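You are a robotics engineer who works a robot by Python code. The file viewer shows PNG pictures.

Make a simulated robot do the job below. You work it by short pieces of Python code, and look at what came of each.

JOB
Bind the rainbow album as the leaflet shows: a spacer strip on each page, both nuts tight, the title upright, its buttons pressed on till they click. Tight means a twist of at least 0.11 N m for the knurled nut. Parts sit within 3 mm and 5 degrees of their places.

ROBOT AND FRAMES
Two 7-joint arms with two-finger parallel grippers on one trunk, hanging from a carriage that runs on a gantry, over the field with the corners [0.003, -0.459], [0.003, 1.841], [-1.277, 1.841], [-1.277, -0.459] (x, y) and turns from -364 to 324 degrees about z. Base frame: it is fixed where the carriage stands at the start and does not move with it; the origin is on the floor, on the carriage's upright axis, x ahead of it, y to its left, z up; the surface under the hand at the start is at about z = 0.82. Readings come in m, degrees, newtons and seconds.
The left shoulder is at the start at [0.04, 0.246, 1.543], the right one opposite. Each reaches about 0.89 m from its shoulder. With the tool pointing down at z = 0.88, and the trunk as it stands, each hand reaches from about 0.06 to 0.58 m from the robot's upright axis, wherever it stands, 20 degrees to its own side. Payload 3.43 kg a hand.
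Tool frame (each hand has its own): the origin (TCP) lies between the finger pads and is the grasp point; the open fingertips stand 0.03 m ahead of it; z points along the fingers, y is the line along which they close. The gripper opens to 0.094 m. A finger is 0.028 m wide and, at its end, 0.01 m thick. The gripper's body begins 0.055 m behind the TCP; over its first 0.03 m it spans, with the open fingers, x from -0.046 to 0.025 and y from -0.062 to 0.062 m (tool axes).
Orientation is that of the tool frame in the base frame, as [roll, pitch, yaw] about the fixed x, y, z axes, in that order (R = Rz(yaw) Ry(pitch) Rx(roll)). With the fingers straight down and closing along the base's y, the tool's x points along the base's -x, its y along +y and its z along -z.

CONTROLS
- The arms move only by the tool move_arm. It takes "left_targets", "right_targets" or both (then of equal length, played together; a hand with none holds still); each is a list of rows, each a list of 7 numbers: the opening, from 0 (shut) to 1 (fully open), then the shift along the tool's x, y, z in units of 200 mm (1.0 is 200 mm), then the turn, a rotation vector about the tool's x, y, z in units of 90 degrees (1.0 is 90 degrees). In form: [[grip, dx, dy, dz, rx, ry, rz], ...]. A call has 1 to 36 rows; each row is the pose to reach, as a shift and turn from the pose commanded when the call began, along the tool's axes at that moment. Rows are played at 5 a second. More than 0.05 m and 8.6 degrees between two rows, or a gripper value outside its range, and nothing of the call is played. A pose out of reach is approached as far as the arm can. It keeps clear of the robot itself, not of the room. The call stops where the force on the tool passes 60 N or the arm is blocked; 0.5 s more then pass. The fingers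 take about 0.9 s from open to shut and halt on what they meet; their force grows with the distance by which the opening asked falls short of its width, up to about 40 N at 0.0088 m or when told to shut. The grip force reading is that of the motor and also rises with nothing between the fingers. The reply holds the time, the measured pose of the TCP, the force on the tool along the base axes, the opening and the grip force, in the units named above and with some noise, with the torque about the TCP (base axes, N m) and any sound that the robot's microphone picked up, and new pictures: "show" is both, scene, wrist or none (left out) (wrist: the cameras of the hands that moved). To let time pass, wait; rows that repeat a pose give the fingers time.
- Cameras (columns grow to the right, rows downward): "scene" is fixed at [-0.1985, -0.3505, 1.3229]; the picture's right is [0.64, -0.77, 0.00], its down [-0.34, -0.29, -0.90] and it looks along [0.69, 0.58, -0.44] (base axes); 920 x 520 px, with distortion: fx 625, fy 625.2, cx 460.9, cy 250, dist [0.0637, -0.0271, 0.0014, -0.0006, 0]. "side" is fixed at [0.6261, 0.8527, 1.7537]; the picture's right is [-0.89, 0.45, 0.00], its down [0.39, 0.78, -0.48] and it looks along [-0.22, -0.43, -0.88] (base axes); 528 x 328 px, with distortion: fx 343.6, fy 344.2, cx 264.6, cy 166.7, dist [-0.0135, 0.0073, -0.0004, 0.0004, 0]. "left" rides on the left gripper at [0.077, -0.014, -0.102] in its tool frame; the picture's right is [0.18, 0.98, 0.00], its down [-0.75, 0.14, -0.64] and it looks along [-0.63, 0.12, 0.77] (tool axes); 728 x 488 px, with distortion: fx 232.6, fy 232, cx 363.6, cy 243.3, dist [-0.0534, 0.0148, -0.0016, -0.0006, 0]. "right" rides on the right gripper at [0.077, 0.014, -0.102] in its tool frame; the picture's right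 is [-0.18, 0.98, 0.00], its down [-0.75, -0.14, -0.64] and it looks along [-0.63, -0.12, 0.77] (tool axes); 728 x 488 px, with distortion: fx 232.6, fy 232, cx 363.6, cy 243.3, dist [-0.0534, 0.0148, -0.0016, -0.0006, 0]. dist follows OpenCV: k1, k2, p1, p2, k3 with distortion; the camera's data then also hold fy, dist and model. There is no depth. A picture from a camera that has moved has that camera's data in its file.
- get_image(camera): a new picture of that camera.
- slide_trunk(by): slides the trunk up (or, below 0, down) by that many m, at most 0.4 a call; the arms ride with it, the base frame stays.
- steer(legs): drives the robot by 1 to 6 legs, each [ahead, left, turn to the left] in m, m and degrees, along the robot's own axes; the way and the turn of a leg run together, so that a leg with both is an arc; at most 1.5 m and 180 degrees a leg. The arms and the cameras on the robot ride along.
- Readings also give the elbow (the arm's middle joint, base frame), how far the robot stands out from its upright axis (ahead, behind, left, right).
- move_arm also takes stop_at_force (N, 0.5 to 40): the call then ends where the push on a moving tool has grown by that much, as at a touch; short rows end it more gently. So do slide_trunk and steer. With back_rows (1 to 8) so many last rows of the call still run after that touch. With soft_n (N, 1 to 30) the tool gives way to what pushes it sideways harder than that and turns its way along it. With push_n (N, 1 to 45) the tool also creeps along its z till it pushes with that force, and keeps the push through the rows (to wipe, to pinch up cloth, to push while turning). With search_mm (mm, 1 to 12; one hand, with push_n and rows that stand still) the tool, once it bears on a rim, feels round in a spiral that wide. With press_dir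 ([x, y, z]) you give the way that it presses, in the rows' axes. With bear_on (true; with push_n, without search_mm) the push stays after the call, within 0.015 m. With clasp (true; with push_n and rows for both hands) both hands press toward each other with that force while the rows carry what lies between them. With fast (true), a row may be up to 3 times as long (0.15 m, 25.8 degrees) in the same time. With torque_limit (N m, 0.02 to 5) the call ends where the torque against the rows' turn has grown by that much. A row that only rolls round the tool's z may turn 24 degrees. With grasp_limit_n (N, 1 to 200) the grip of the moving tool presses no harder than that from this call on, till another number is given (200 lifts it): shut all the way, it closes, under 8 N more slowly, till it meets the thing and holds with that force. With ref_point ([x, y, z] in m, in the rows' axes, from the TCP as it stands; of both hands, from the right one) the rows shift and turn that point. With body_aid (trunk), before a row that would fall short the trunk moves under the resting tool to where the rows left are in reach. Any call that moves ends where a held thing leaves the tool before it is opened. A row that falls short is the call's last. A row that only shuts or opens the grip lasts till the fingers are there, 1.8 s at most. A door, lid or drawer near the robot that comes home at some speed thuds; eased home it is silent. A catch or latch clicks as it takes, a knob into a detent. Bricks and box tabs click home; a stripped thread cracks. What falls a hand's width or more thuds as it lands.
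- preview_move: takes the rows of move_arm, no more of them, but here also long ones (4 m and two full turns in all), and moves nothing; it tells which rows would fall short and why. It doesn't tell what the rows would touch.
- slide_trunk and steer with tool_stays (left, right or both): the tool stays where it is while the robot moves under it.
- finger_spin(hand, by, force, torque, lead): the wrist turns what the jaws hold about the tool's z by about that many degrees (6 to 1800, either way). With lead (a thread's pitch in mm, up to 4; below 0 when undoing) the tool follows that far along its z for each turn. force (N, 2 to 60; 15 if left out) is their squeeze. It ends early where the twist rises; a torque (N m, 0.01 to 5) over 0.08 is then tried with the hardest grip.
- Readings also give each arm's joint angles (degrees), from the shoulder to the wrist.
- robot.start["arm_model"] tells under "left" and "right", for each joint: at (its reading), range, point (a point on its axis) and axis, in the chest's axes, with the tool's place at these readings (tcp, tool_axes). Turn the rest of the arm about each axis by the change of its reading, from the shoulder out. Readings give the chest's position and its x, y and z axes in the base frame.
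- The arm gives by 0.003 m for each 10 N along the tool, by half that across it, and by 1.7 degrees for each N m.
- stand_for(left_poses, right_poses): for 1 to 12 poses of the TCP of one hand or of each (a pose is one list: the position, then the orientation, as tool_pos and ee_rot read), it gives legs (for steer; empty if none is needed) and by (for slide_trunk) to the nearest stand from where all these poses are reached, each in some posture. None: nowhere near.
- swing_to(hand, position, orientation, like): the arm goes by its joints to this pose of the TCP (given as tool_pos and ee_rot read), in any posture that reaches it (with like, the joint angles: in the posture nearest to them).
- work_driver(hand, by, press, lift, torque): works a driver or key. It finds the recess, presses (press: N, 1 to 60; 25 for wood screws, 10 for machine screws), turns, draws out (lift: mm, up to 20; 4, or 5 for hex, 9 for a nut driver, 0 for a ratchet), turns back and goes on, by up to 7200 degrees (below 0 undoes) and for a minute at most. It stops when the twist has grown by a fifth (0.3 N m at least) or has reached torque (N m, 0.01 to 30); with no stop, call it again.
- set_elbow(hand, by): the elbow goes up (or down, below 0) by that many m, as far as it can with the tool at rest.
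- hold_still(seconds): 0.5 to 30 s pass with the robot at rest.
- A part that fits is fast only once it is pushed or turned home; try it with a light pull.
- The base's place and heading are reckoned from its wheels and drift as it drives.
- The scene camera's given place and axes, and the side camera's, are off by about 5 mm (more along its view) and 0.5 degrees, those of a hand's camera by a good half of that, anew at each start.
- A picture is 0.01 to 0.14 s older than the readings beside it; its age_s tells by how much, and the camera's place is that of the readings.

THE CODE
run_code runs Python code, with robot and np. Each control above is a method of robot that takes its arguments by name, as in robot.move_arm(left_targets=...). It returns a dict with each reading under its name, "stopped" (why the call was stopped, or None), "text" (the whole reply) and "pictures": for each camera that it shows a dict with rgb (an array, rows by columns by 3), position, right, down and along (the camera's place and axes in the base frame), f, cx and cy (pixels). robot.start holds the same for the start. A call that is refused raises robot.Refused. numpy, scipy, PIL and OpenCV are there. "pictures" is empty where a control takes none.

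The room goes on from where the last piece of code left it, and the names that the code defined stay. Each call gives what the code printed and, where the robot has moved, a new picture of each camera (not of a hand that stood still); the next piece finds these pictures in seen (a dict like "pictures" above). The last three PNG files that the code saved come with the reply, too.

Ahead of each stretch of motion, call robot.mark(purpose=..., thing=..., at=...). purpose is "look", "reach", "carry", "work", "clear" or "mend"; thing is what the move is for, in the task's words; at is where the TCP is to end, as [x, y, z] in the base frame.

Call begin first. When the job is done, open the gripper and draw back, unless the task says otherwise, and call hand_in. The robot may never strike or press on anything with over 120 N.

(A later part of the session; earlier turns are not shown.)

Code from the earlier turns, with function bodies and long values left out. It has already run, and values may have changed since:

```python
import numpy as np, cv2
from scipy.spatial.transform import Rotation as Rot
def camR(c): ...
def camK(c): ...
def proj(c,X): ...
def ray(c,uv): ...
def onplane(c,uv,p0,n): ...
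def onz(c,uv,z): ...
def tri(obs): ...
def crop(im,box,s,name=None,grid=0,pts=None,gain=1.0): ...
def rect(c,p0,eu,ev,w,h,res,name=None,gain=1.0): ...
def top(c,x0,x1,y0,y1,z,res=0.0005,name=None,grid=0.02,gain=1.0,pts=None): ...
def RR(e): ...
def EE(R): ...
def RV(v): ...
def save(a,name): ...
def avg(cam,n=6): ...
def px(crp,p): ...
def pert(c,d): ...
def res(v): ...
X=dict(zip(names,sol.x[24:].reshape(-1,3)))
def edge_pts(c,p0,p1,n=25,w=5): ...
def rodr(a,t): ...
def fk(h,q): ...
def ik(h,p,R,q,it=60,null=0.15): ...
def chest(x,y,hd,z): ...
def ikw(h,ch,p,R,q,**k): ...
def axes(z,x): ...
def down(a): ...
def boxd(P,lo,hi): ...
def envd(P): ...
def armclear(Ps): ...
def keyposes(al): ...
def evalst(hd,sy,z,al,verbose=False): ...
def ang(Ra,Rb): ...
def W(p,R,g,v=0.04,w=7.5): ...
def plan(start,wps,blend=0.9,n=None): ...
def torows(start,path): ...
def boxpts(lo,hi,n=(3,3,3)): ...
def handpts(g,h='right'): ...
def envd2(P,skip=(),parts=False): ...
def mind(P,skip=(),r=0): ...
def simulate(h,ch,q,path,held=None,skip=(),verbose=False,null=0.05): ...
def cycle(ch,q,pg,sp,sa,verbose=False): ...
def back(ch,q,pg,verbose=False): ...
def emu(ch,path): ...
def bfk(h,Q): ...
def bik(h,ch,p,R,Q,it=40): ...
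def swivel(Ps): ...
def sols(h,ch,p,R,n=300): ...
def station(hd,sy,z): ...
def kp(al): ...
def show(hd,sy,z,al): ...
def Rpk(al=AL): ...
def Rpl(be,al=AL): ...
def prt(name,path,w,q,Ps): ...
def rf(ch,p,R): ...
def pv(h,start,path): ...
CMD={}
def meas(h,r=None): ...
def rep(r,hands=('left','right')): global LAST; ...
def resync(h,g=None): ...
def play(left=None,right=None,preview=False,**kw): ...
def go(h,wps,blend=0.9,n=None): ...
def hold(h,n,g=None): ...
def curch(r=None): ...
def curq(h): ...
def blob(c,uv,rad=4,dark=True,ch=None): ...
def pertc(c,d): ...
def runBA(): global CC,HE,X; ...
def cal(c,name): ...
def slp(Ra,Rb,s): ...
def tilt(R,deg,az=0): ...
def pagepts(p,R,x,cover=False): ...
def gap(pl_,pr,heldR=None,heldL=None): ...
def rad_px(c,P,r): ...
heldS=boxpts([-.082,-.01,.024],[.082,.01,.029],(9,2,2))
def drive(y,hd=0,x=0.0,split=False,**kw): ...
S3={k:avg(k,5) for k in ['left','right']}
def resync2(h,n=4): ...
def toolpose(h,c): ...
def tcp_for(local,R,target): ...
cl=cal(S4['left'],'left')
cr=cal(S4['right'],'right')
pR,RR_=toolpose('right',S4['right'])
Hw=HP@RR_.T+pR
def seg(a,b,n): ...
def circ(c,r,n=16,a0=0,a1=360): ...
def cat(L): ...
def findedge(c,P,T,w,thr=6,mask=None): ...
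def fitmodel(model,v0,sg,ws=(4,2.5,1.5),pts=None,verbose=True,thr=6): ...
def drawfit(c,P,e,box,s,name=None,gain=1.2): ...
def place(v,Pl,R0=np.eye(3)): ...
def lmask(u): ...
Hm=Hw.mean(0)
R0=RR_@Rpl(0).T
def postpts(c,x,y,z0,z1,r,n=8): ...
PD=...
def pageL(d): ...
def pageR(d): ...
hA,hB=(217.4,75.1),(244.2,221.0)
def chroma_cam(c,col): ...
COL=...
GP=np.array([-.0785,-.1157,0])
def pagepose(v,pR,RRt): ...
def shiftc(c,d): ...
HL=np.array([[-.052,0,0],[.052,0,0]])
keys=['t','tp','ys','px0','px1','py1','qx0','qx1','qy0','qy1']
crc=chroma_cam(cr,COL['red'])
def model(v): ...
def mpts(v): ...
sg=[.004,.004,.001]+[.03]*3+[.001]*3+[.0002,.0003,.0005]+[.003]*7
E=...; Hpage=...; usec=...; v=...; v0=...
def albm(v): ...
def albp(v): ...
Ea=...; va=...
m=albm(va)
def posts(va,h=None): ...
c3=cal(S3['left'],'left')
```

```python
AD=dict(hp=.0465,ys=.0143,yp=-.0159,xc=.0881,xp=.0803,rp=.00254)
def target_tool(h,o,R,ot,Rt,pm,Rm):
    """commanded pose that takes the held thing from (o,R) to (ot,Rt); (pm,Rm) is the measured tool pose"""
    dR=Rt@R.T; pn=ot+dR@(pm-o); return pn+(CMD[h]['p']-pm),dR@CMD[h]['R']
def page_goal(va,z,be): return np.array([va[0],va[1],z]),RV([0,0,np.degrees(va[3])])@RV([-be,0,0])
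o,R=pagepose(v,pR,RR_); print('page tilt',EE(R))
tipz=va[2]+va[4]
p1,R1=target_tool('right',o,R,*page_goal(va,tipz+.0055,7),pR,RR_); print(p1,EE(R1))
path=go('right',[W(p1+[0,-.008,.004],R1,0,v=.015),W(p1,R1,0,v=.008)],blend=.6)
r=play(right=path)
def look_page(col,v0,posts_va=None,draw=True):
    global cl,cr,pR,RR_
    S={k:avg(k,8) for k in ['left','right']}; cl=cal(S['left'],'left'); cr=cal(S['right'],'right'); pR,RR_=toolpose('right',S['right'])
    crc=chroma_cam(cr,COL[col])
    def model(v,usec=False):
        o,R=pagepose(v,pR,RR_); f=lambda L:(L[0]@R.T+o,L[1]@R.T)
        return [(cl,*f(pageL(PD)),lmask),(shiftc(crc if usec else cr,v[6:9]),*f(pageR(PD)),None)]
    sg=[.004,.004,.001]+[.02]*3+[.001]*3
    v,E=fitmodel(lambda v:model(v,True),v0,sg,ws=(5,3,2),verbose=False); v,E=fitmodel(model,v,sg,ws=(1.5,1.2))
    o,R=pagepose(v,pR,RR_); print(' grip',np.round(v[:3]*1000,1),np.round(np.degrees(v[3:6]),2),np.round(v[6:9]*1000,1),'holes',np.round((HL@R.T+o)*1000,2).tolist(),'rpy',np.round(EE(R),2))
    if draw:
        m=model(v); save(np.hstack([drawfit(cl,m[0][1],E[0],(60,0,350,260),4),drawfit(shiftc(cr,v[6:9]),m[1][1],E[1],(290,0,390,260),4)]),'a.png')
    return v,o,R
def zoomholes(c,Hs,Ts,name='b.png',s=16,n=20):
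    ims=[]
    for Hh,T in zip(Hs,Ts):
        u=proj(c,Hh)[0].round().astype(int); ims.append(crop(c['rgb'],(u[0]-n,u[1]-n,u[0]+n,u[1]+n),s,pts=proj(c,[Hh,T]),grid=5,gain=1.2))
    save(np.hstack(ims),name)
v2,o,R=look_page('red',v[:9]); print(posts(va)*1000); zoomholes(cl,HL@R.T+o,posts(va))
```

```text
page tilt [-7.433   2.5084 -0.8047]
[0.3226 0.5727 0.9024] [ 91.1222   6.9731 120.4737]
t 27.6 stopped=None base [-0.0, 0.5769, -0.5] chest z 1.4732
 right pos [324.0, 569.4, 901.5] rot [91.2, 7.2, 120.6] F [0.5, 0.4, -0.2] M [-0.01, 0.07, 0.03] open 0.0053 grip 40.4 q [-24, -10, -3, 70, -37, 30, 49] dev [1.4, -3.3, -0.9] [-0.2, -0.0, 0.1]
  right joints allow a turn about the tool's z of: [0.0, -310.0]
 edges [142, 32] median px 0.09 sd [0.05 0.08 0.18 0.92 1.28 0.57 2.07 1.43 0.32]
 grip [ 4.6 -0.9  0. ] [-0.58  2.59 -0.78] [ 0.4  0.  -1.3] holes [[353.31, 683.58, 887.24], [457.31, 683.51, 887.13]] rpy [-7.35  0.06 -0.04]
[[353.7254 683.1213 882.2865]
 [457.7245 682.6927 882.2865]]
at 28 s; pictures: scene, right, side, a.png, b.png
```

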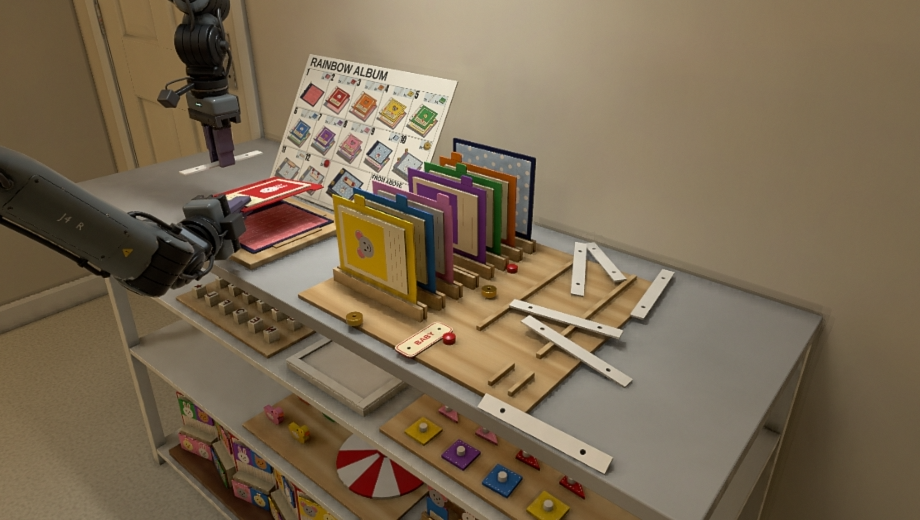

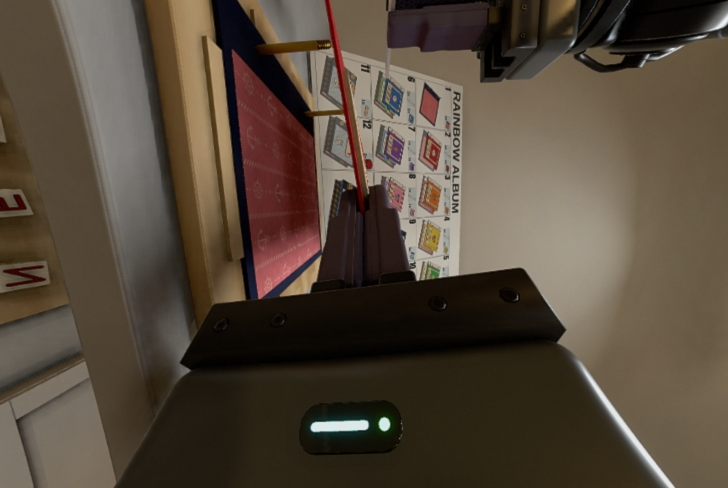

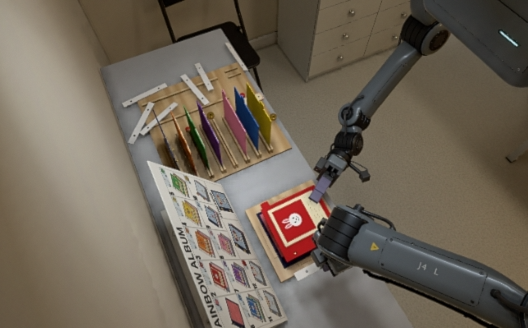

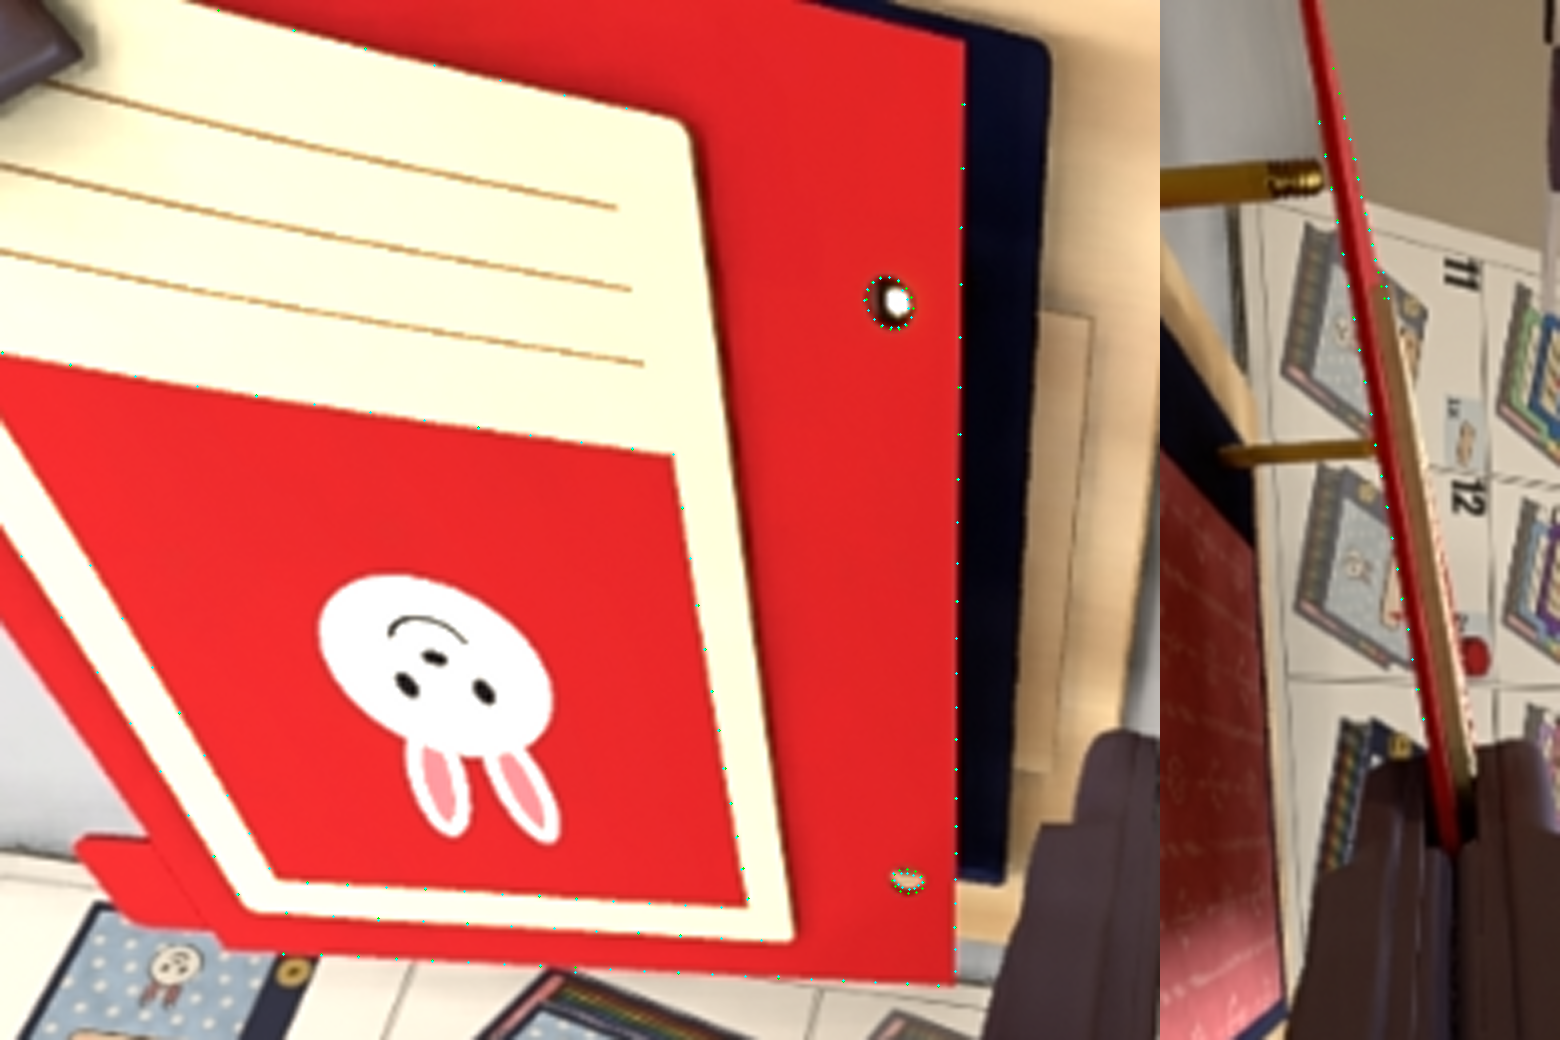

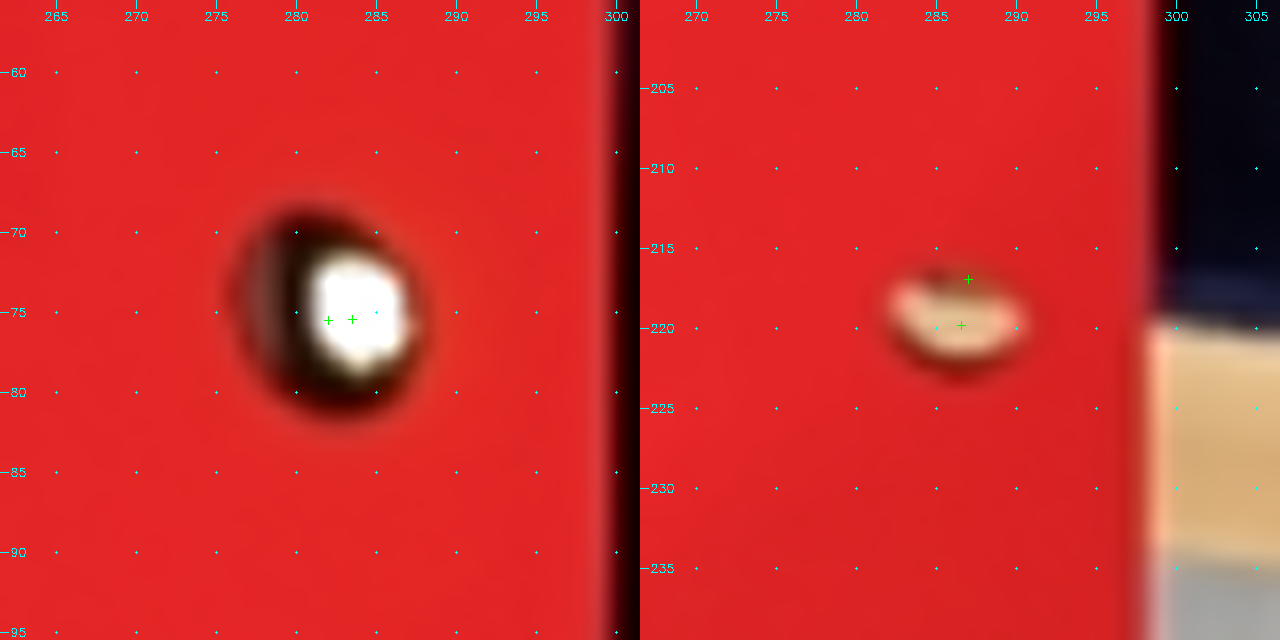

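```python
def lower_page(va,o,R,zs,bes,force=8):
    wps=[W(*target_tool('right',o,R,*page_goal(va,z,be),pR,RR_),0,v=vv,w=1.5) for z,be,vv in zip(zs,bes,[.003,.004,.006,.006])]
    path=go('right',wps,blend=.4); print(len(path),wps[-1]['p'])
    return play(right=path,stop_at_force=force)
r=lower_page(va,o,R,[tipz+.003,tipz-.010,.844],[7.2,7.2,12])
```

```text
9 [0.3226 0.574  0.8683]
t 29.9 stopped=None base [-0.0, 0.577, -0.5] chest z 1.4732
 right pos [322.6, 570.6, 868.6] rot [93.8, 11.1, 120.7] F [1.1, 0.1, 1.5] M [-0.06, 0.05, 0.03] open 0.0053 grip 39.9 q [-20, -9, -4, 62, -34, 34, 45] dev [-0.0, -3.4, 0.3] [-0.3, 0.2, -0.0]
  right joints allow a turn about the tool's z of: [20.0, -310.0]
at 30 s; pictures: scene, right, side
```

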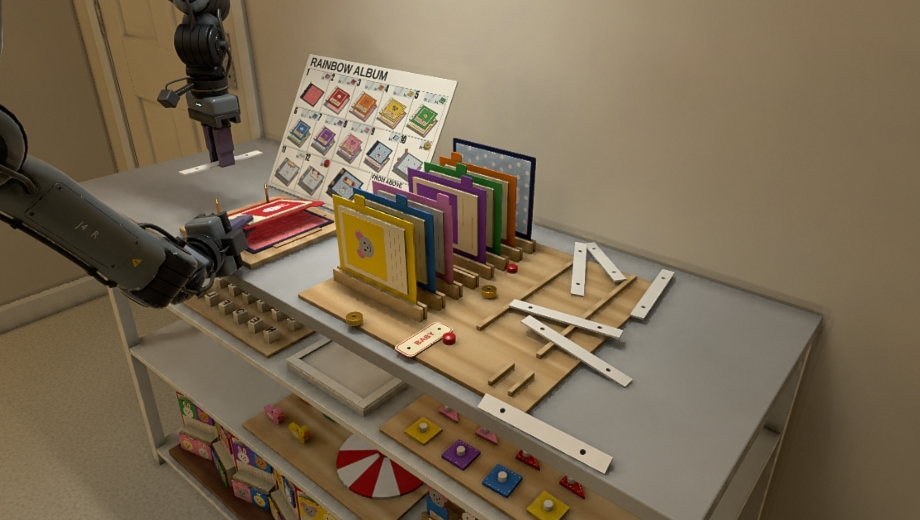

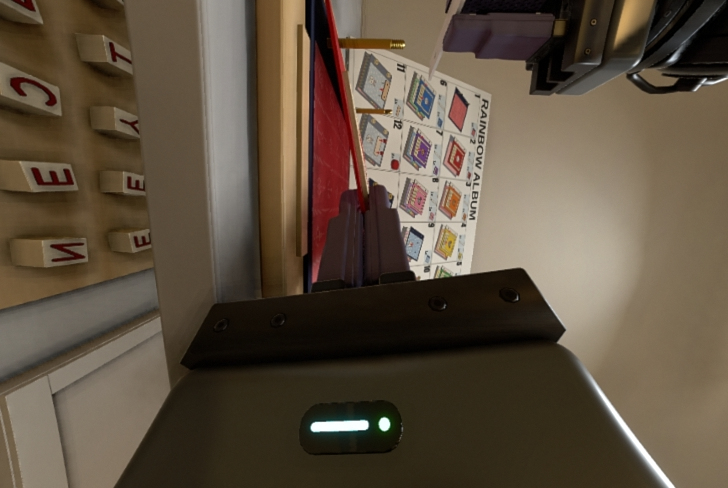

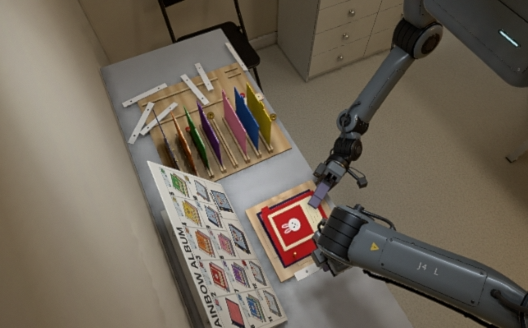

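```python
CMD['right']['p']=CMD['right']['p']+[0.0003,-.0032,0]; CMD['left']['p']=CMD['left']['p']+[-.001,-.002,.001]
S={k:avg(k,8) for k in ['left','right']}; cl=cal(S['left'],'left'); cr=cal(S['right'],'right'); pL,RL=toolpose('left',S['left'])
SD=dict(w=.010,t=.0032,rh=.00325,hl=.082)
FLIP=np.diag([-1.,1,-1])   # strip frame: x away from the camera, z up
def strippose(v,pL,RL):
    return pL+RL@(np.array([0,0,.0255])+v[:3]),RL@Rot.from_rotvec(v[3:6]).as_matrix()@FLIP
def stripL(d):
    return cat([circ([-.052,0,0],d['rh'],20),seg([-d['hl'],-.008,0],[-d['hl'],.008,0],8),seg([-.079,d['w'],0],[-.02,d['w'],0],14),seg([-.079,-d['w'],0],[-.02,-d['w'],0],14),seg([.03,d['w'],0],[.06,d['w'],0],6),circ([.052,0,0],d['rh'],7,20,160)])
def stripR(d):
    return cat([seg([-.078,-d['w'],-d['t']],[-.02,-d['w'],-d['t']],10),seg([.02,-d['w'],-d['t']],[.078,-d['w'],-d['t']],10)])
def model(v):
    d=dict(SD); d.update(zip(['w','rh','hl'],v[6:])); o,R=strippose(v,pL,RL); f=lambda L:(L[0]@R.T+o,L[1]@R.T)
    return [(cl,*f(stripL(d)),None)]
vs,E=fitmodel(model,[0,0,0,0,0,0,.010,.00325,.082],[.004,.001,.002,.03,.03,.02,.001,.0003,.0002],ws=(6,3,2,1.5),thr=3)
print(vs[:3]*1000,np.degrees(vs[3:6]),vs[6:]*1000)
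o,R=strippose(vs,pL,RL); print((HL@R.T+o)*1000,EE(R))
m=model(vs); drawfit(cl,m[0][1],E[0],(320,20,440,290),5,'a.png')
box=np.array([[x,y,z] for x in (-.082,-.02,.02,.082) for y in (-.01,.01) for z in (0,-.0032)])@R.T+o
drawfit(cr,box,None,(380,0,480,130),10,'b.png')
```

```text
edges [68] median px 0.09 sd [ 0.14  0.06  0.46 26.36  6.01  1.23  0.07  0.03  0.18]
[-1.552  -0.6849 -0.8765] [-0.3921 -0.0072  0.3657] [10.0398  3.2468 82.0459]
[[359.0882 742.2391 925.6245]
 [463.0785 741.1361 926.5195]] [ 0.4897 -0.4931 -0.6077]
at 30 s; pictures: a.png, b.png
```

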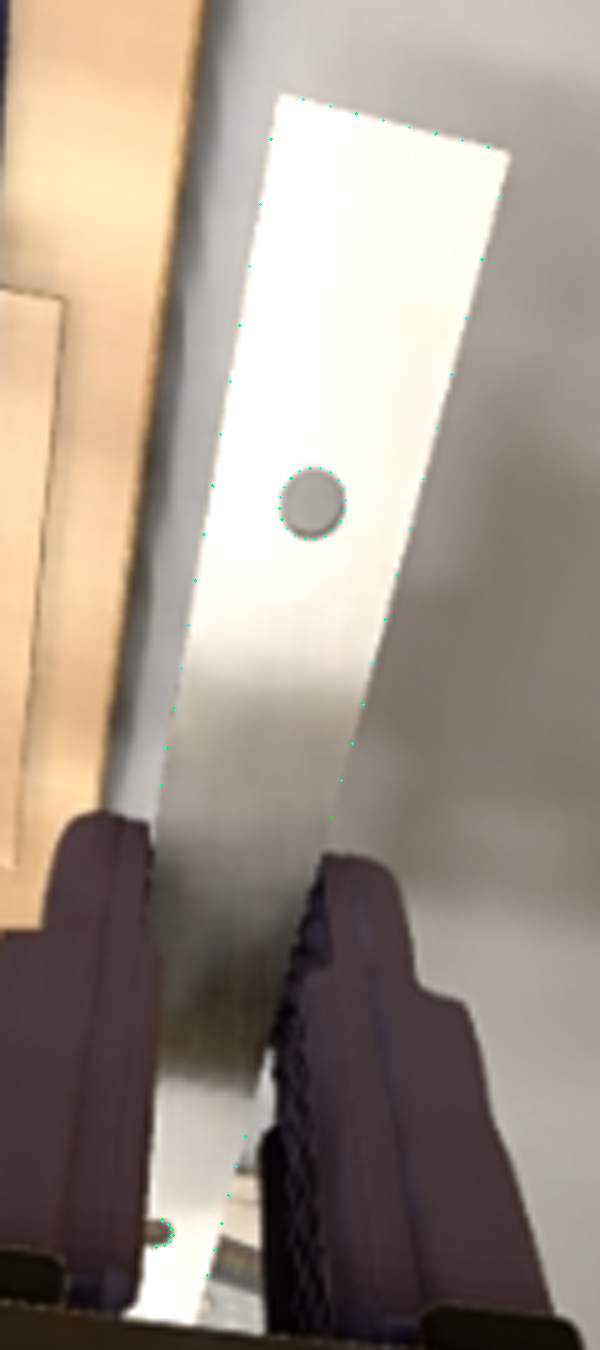

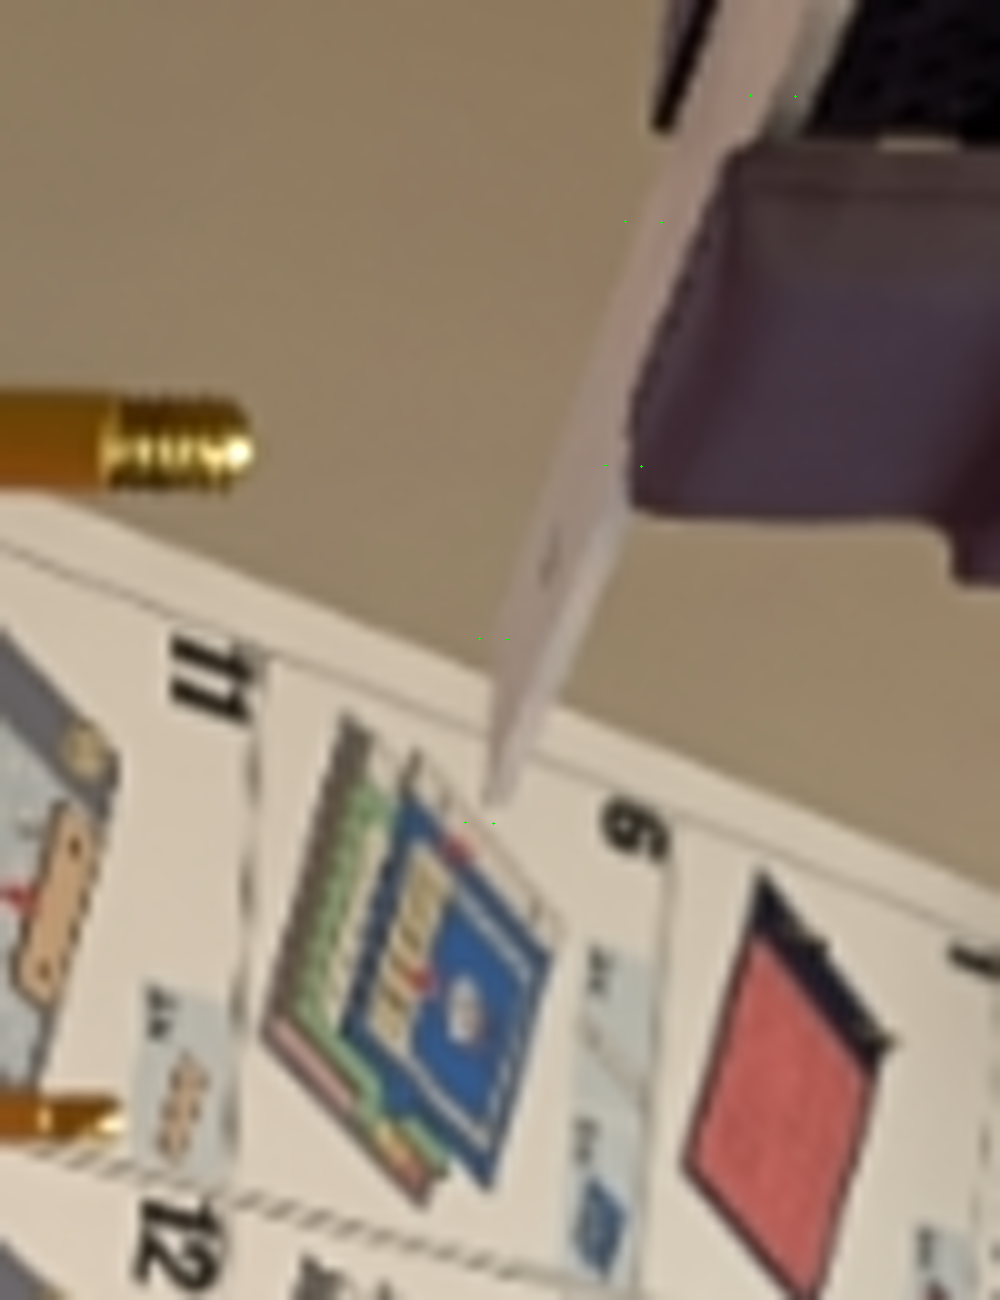

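```python
print(proj(cr,posts(va)))
def strip_goal(va,z): return np.array([va[0],va[1],z]),RV([0,0,np.degrees(va[3])])
def release_path():
    p,R=CMD['right']['p'],CMD['right']['R']
    return [(p,R,.14)]+plan(W(p,R,.14),[W(p+[-.040,-.004,-.002],R,.14,v=.010),W(p+[-.055,-.008,-.002],R,.16,v=.015)],blend=.5)
pr=release_path()
p1,R1=target_tool('left',o,R,*strip_goal(va,tipz+.0085),pL,RL); print(p1,EE(R1))
pl_=hold('left',len(pr)-4)+go('left',[W(p1+[0,.008,.012],R1,0,v=.02),W(p1,R1,0,v=.008)],blend=.6)
print(gap(pl_,pr,None,heldS)); t=play(left=pl_,right=pr,preview=True); print(t)
if 'every' in t:
    robot.mark(purpose='carry',thing='spacer strip onto the posts, as the right hand lets go of the red page',at=(p1+[0,0,-.045]).tolist())
    r=play(left=pl_,right=pr)
    S={k:avg(k,8) for k in ['left','right']}; cl=cal(S['left'],'left'); cr=cal(S['right'],'right'); pL,RL=toolpose('left',S['left'])
    o,R=strippose(vs,pL,RL); print((HL@R.T+o)*1000,posts(va)*1000); zoomholes(cl,HL@R.T+o,posts(va))
    crop(cr['rgb'],(300,20,480,200),7,'a.png',pts=proj(cr,np.vstack([posts(va),HL@R.T+o-[0,0,.0032]])),gain=1.3,grid=10)
```

```text
[[400.6844  47.1356]
 [390.1223 112.6737]]
[0.4039 0.6834 0.9157] [-179.5155   -0.4983 -179.6327]
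[137, 138, 139, 140, 129, 113, 101, 93, 88, 87]
every row is in reach
t 33.3 stopped=None base [-0.0, 0.577, -0.5] chest z 1.4736
 left pos [403.3, 683.7, 914.9] rot [-179.6, -0.4, -179.8] F [0.1, -0.9, -0.3] M [-0.01, 0.02, 0.01] open 0.0191 grip 19.8 q [60, 24, -102, 84, -63, -24, 148] dev [-0.6, 0.3, -0.8] [0.1, -0.1, -0.2]
 right pos [267.8, 563.6, 866.4] rot [93.3, 11.1, 120.5] F [0.5, 1.1, 0.9] M [0.01, 0.01, 0.0] open 0.0154 grip 0.1 q [-26, -7, -5, 64, -36, 38, 43] dev [-0.1, 0.8, 0.1] [-0.0, -0.2, -0.1]
  left joints allow a turn about the tool's z of: [340.0, -30.0]
  right joints allow a turn about the tool's z of: [20.0, -310.0]
[[352.2098 684.021  891.401 ]
 [456.208  684.023  890.7923]] [[353.7254 683.1213 882.2865]
 [457.7245 682.6927 882.2865]]
at 33 s; pictures: scene, right, left, side, b.png, a.png
```

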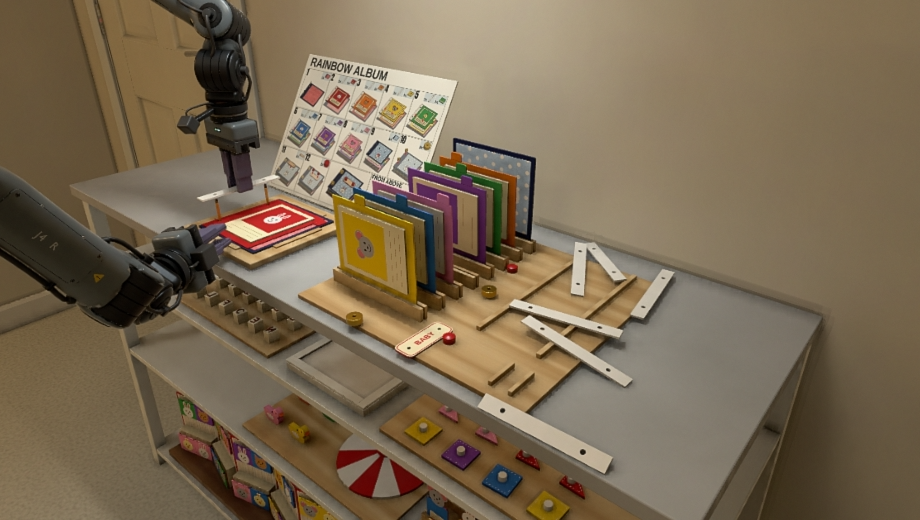

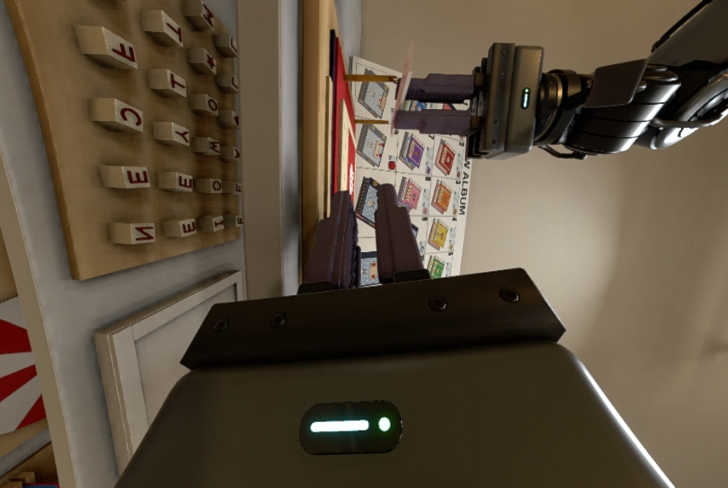

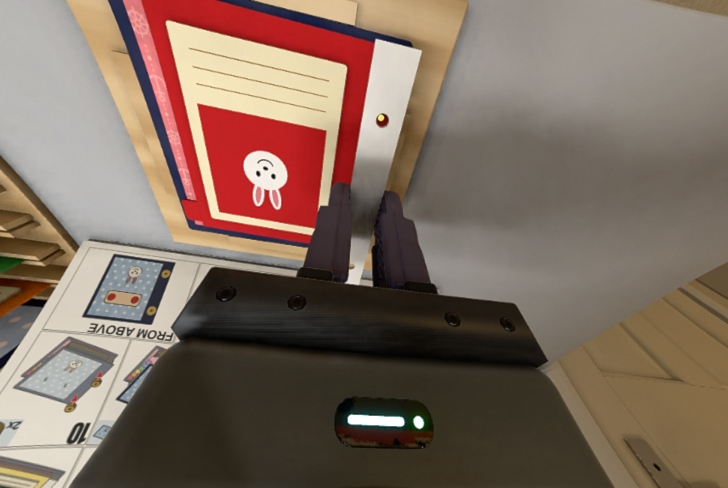

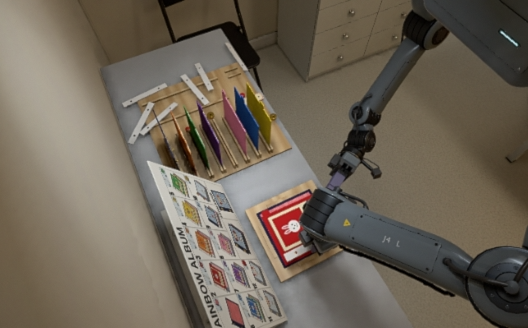

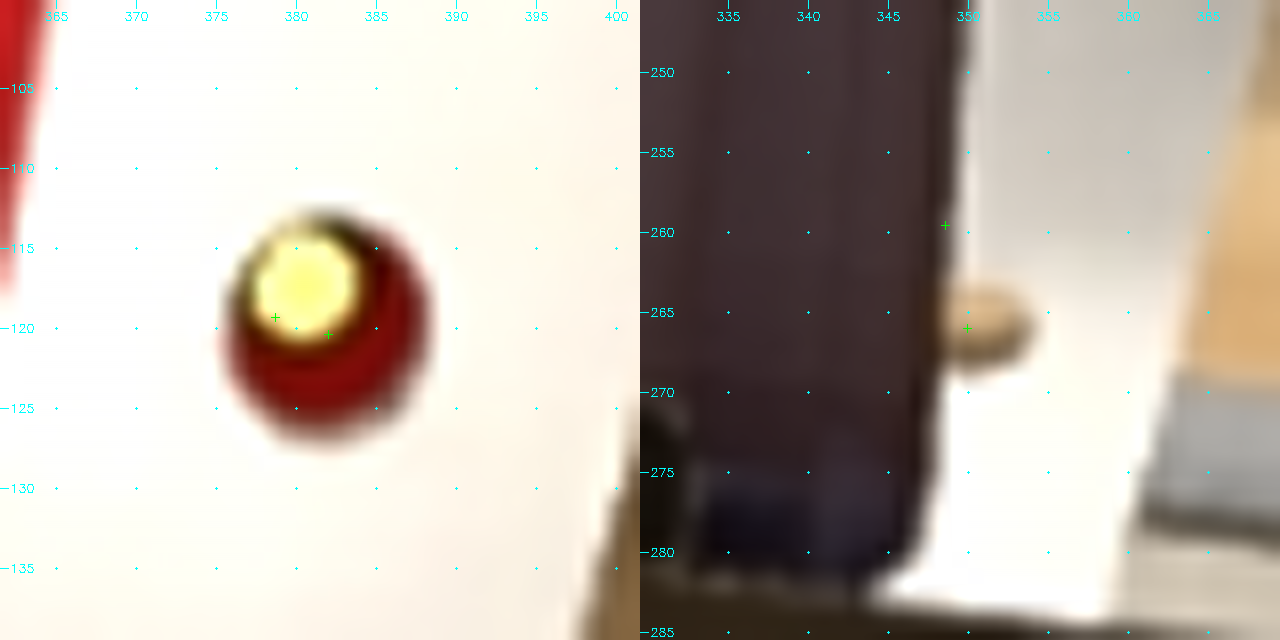

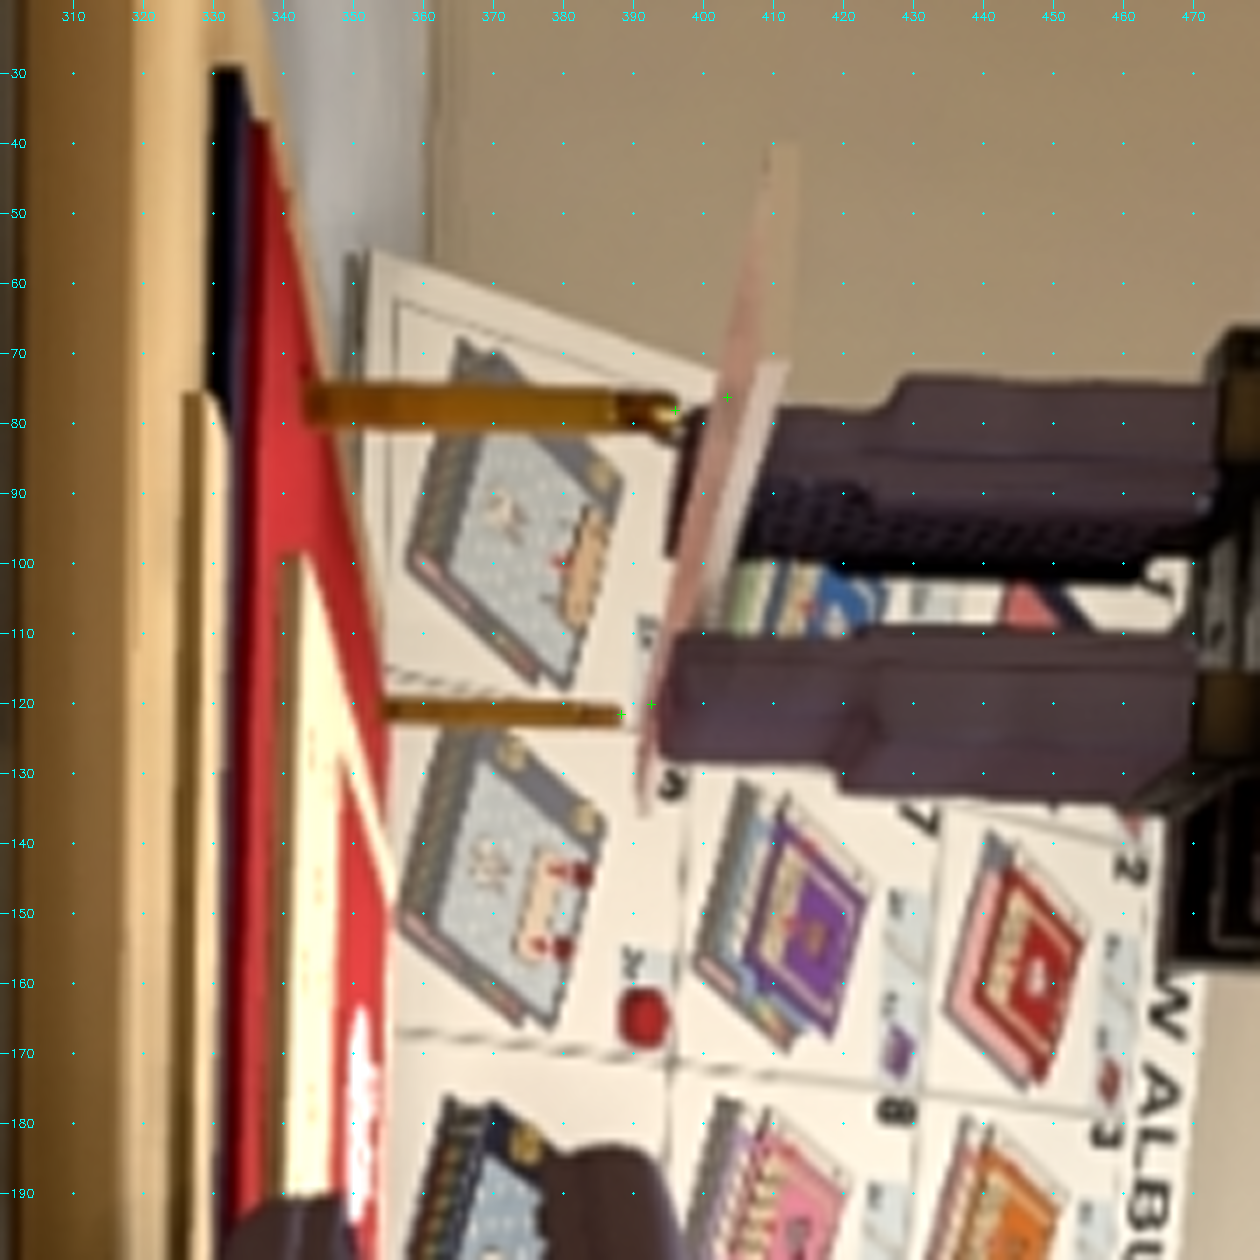

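```python
def tipA(c,guess):
    g=c['rgb'].astype(np.float32); u,v_=guess; n=7; x0,y0=int(round(u))-n,int(round(v_))-n
    w=g[y0:y0+2*n+1,x0:x0+2*n+1]; return w
pa=onz(cl,(380.5,117.3),tipz)[0]; Hs=HL@R.T+o; print(pa*1000,Hs[0]*1000)
def lower_strip(pa,yaw,o,R,zend,force=8):
    Rt=RV([0,0,yaw]); ot=pa+Rt@[.052,0,0]
    wps=[W(*target_tool('left',o,R,np.r_[ot[:2],z],Rt,pL,RL),0,v=vv,w=1.5) for z,vv in zip([tipz+.005,tipz-.008,zend],[.003,.004,.006])]
    path=go('left',wps,blend=.4); print(len(path),wps[-1]['p'])
    return play(left=path,stop_at_force=force)
# fingertips stand 5.4 mm below the strip's top face; stop them 2 mm over the page
r=lower_strip(pa,np.degrees(va[3]),o,R,va[2]+.002+.002+.0054)
```

```text
[352.5931 683.804  882.2865] [352.2098 684.021  891.401 ]
11 [0.4041 0.6829 0.8698]
t 36.0 stopped=None base [-0.0, 0.577, -0.5] chest z 1.4706
 left pos [404.1, 683.6, 870.7] rot [-179.7, -0.1, 179.9] F [-0.1, -0.7, 0.4] M [-0.01, 0.02, 0.01] open 0.0191 grip 19.1 q [57, 21, -105, 76, -56, -23, 143] dev [0.0, 0.7, 0.9] [0.1, -0.1, -0.2]
  left joints allow a turn about the tool's z of: [340.0, -200.0]
at 36 s; pictures: scene, left, side
```

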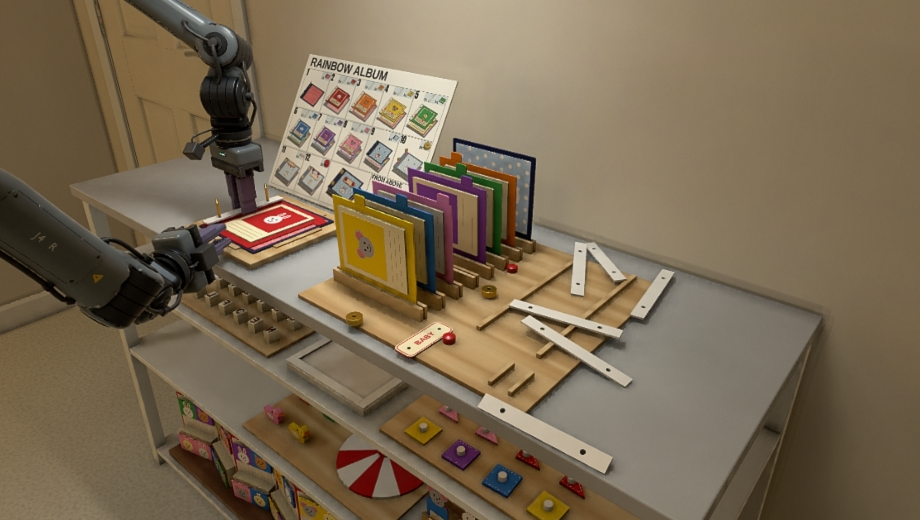

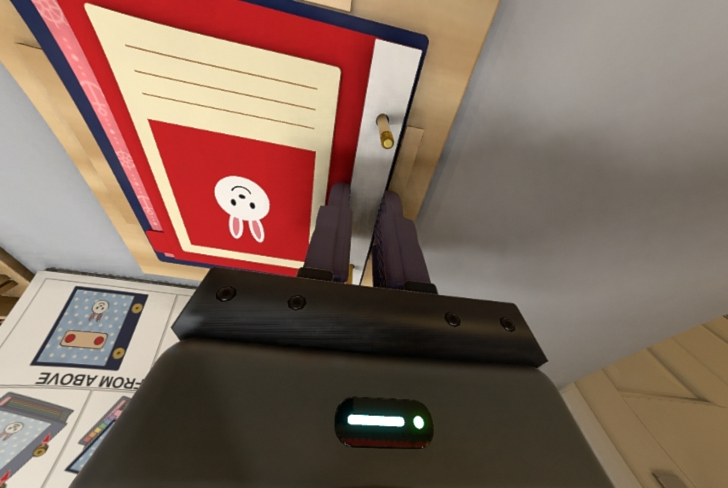

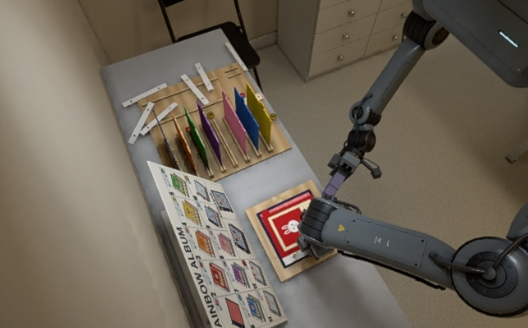

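```python
def stripfull(c,o,R,t=.003):
    """visible top-face outline, holes"""
    L=cat([circ([-.052,0,0],.00325,10),circ([.052,0,0],.00325,10)])
    cp=R.T@(c['position']-o); segs=[]
    for sgn in (1,-1):
        z=-t if sgn*cp[1]>.01 else 0; segs.append(seg([-.078,sgn*.01,z],[.078,sgn*.01,z],16))
        z=-t if sgn*cp[0]>.082 else 0; segs.append(seg([sgn*.082,-.007,z],[sgn*.082,.007,z],4))
    L=cat([L]+segs); return L[0]@R.T+o,L[1]@R.T
def rmask(u):
    return (u[:,1]<268)&~((u[:,1]>195)&(u[:,0]<305))&~((u[:,1]>168)&(u[:,0]>440))
STR={}; ims=[]
for s in ['s1','s2','s3','s5','s6','s7']:
    a,b=X[s+'a'],X[s+'b']; ex=(a-b)/np.linalg.norm(a-b); ey=np.cross([0,0,1],ex); ey/=np.linalg.norm(ey); R0=np.array([ex,ey,np.cross(ex,ey)]).T; o0=(a+b)/2
    best=None
    for roll in ([-25,0,25] if s=='s1' else [0]):
        def sp(v): return o0+v[:3],R0@RV([roll,0,0])@Rot.from_rotvec(v[3:6]).as_matrix()
        def model(v):
            o,R=sp(v); return [(c,*stripfull(c,o,R),m) for c,m in [(CC['scene'],lambda u:u[:,1]>244),(CC['right'],rmask),(CC['left2'],lmask)]]
        v,E=fitmodel(model,np.zeros(6),[.0005]*3+[.2,.01,.01],ws=(3,2,1.5),verbose=False)
        n=sum(e[2].sum() for e in E)
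        if best is None or n>best[0]: best=(n,*sp(v))
        print(s,roll,n,np.round(sp(v)[0]*1000,1),np.round(EE(sp(v)[1]),1))
    STR[s]=best[1:]
    o,R=STR[s]; print('   corners z',np.round((np.array([[x,y,-.003] for x in (.082,0,-.082) for y in (.01,-.01)])@R.T+o)[:,2]*1000,1))
c=CC['scene']; drawfit(c,np.vstack([stripfull(c,*STR[s])[0] for s in STR]),None,(470,235,690,480),6,'a.png')
print('wall base',onz(CC['side'],[(277,43),(255,49),(310,80)],0),'chair',onz(CC['side'],[(258,60)],.46))
```

```text
s1 -25 168 [280.3 -77.3 826.9] [-26.   -0.3  91.4]
s1 0 161 [280.4 -77.4 826.9] [-25.7  -0.3  91.3]
s1 25 111 [280.8 -77.5 825.3] [-2.6 -1.2 92.3]
   corners z [820.2 829.  819.8 828.6 819.4 828.1]
s2 0 160 [429.1 -32.5 835.3] [ 7.6 -8.8 87.4]
   corners z [846.3 843.7 833.7 831.1 821.1 818.5]
s3 0 153 [480.8  14.1 839.5] [  7.7  -0.  100.2]
   corners z [837.9 835.2 837.9 835.2 837.9 835.2]
s5 0 151 [630.6  75.4 837.1] [14.6 -3.  28. ]
   corners z [841.1 836.  836.7 831.7 832.4 827.4]
s6 0 132 [690.1  61.6 830.5] [ 2.9  5.3 45.8]
   corners z [820.5 819.5 828.1 827.1 835.6 834.6]
s7 0 123 [642.7 -47.7 830.5] [1.3 0.3 7.6]
   corners z [827.4 826.9 827.8 827.3 828.2 827.7]
wall base [[-0.359  -0.8844 -0.    ]
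 [-0.1883 -0.9006  0.    ]
 [-0.3922 -0.4683 -0.    ]] chair [[ 0.049  -0.3633  0.46  ]]
at 36 s; pictures: a.png
```

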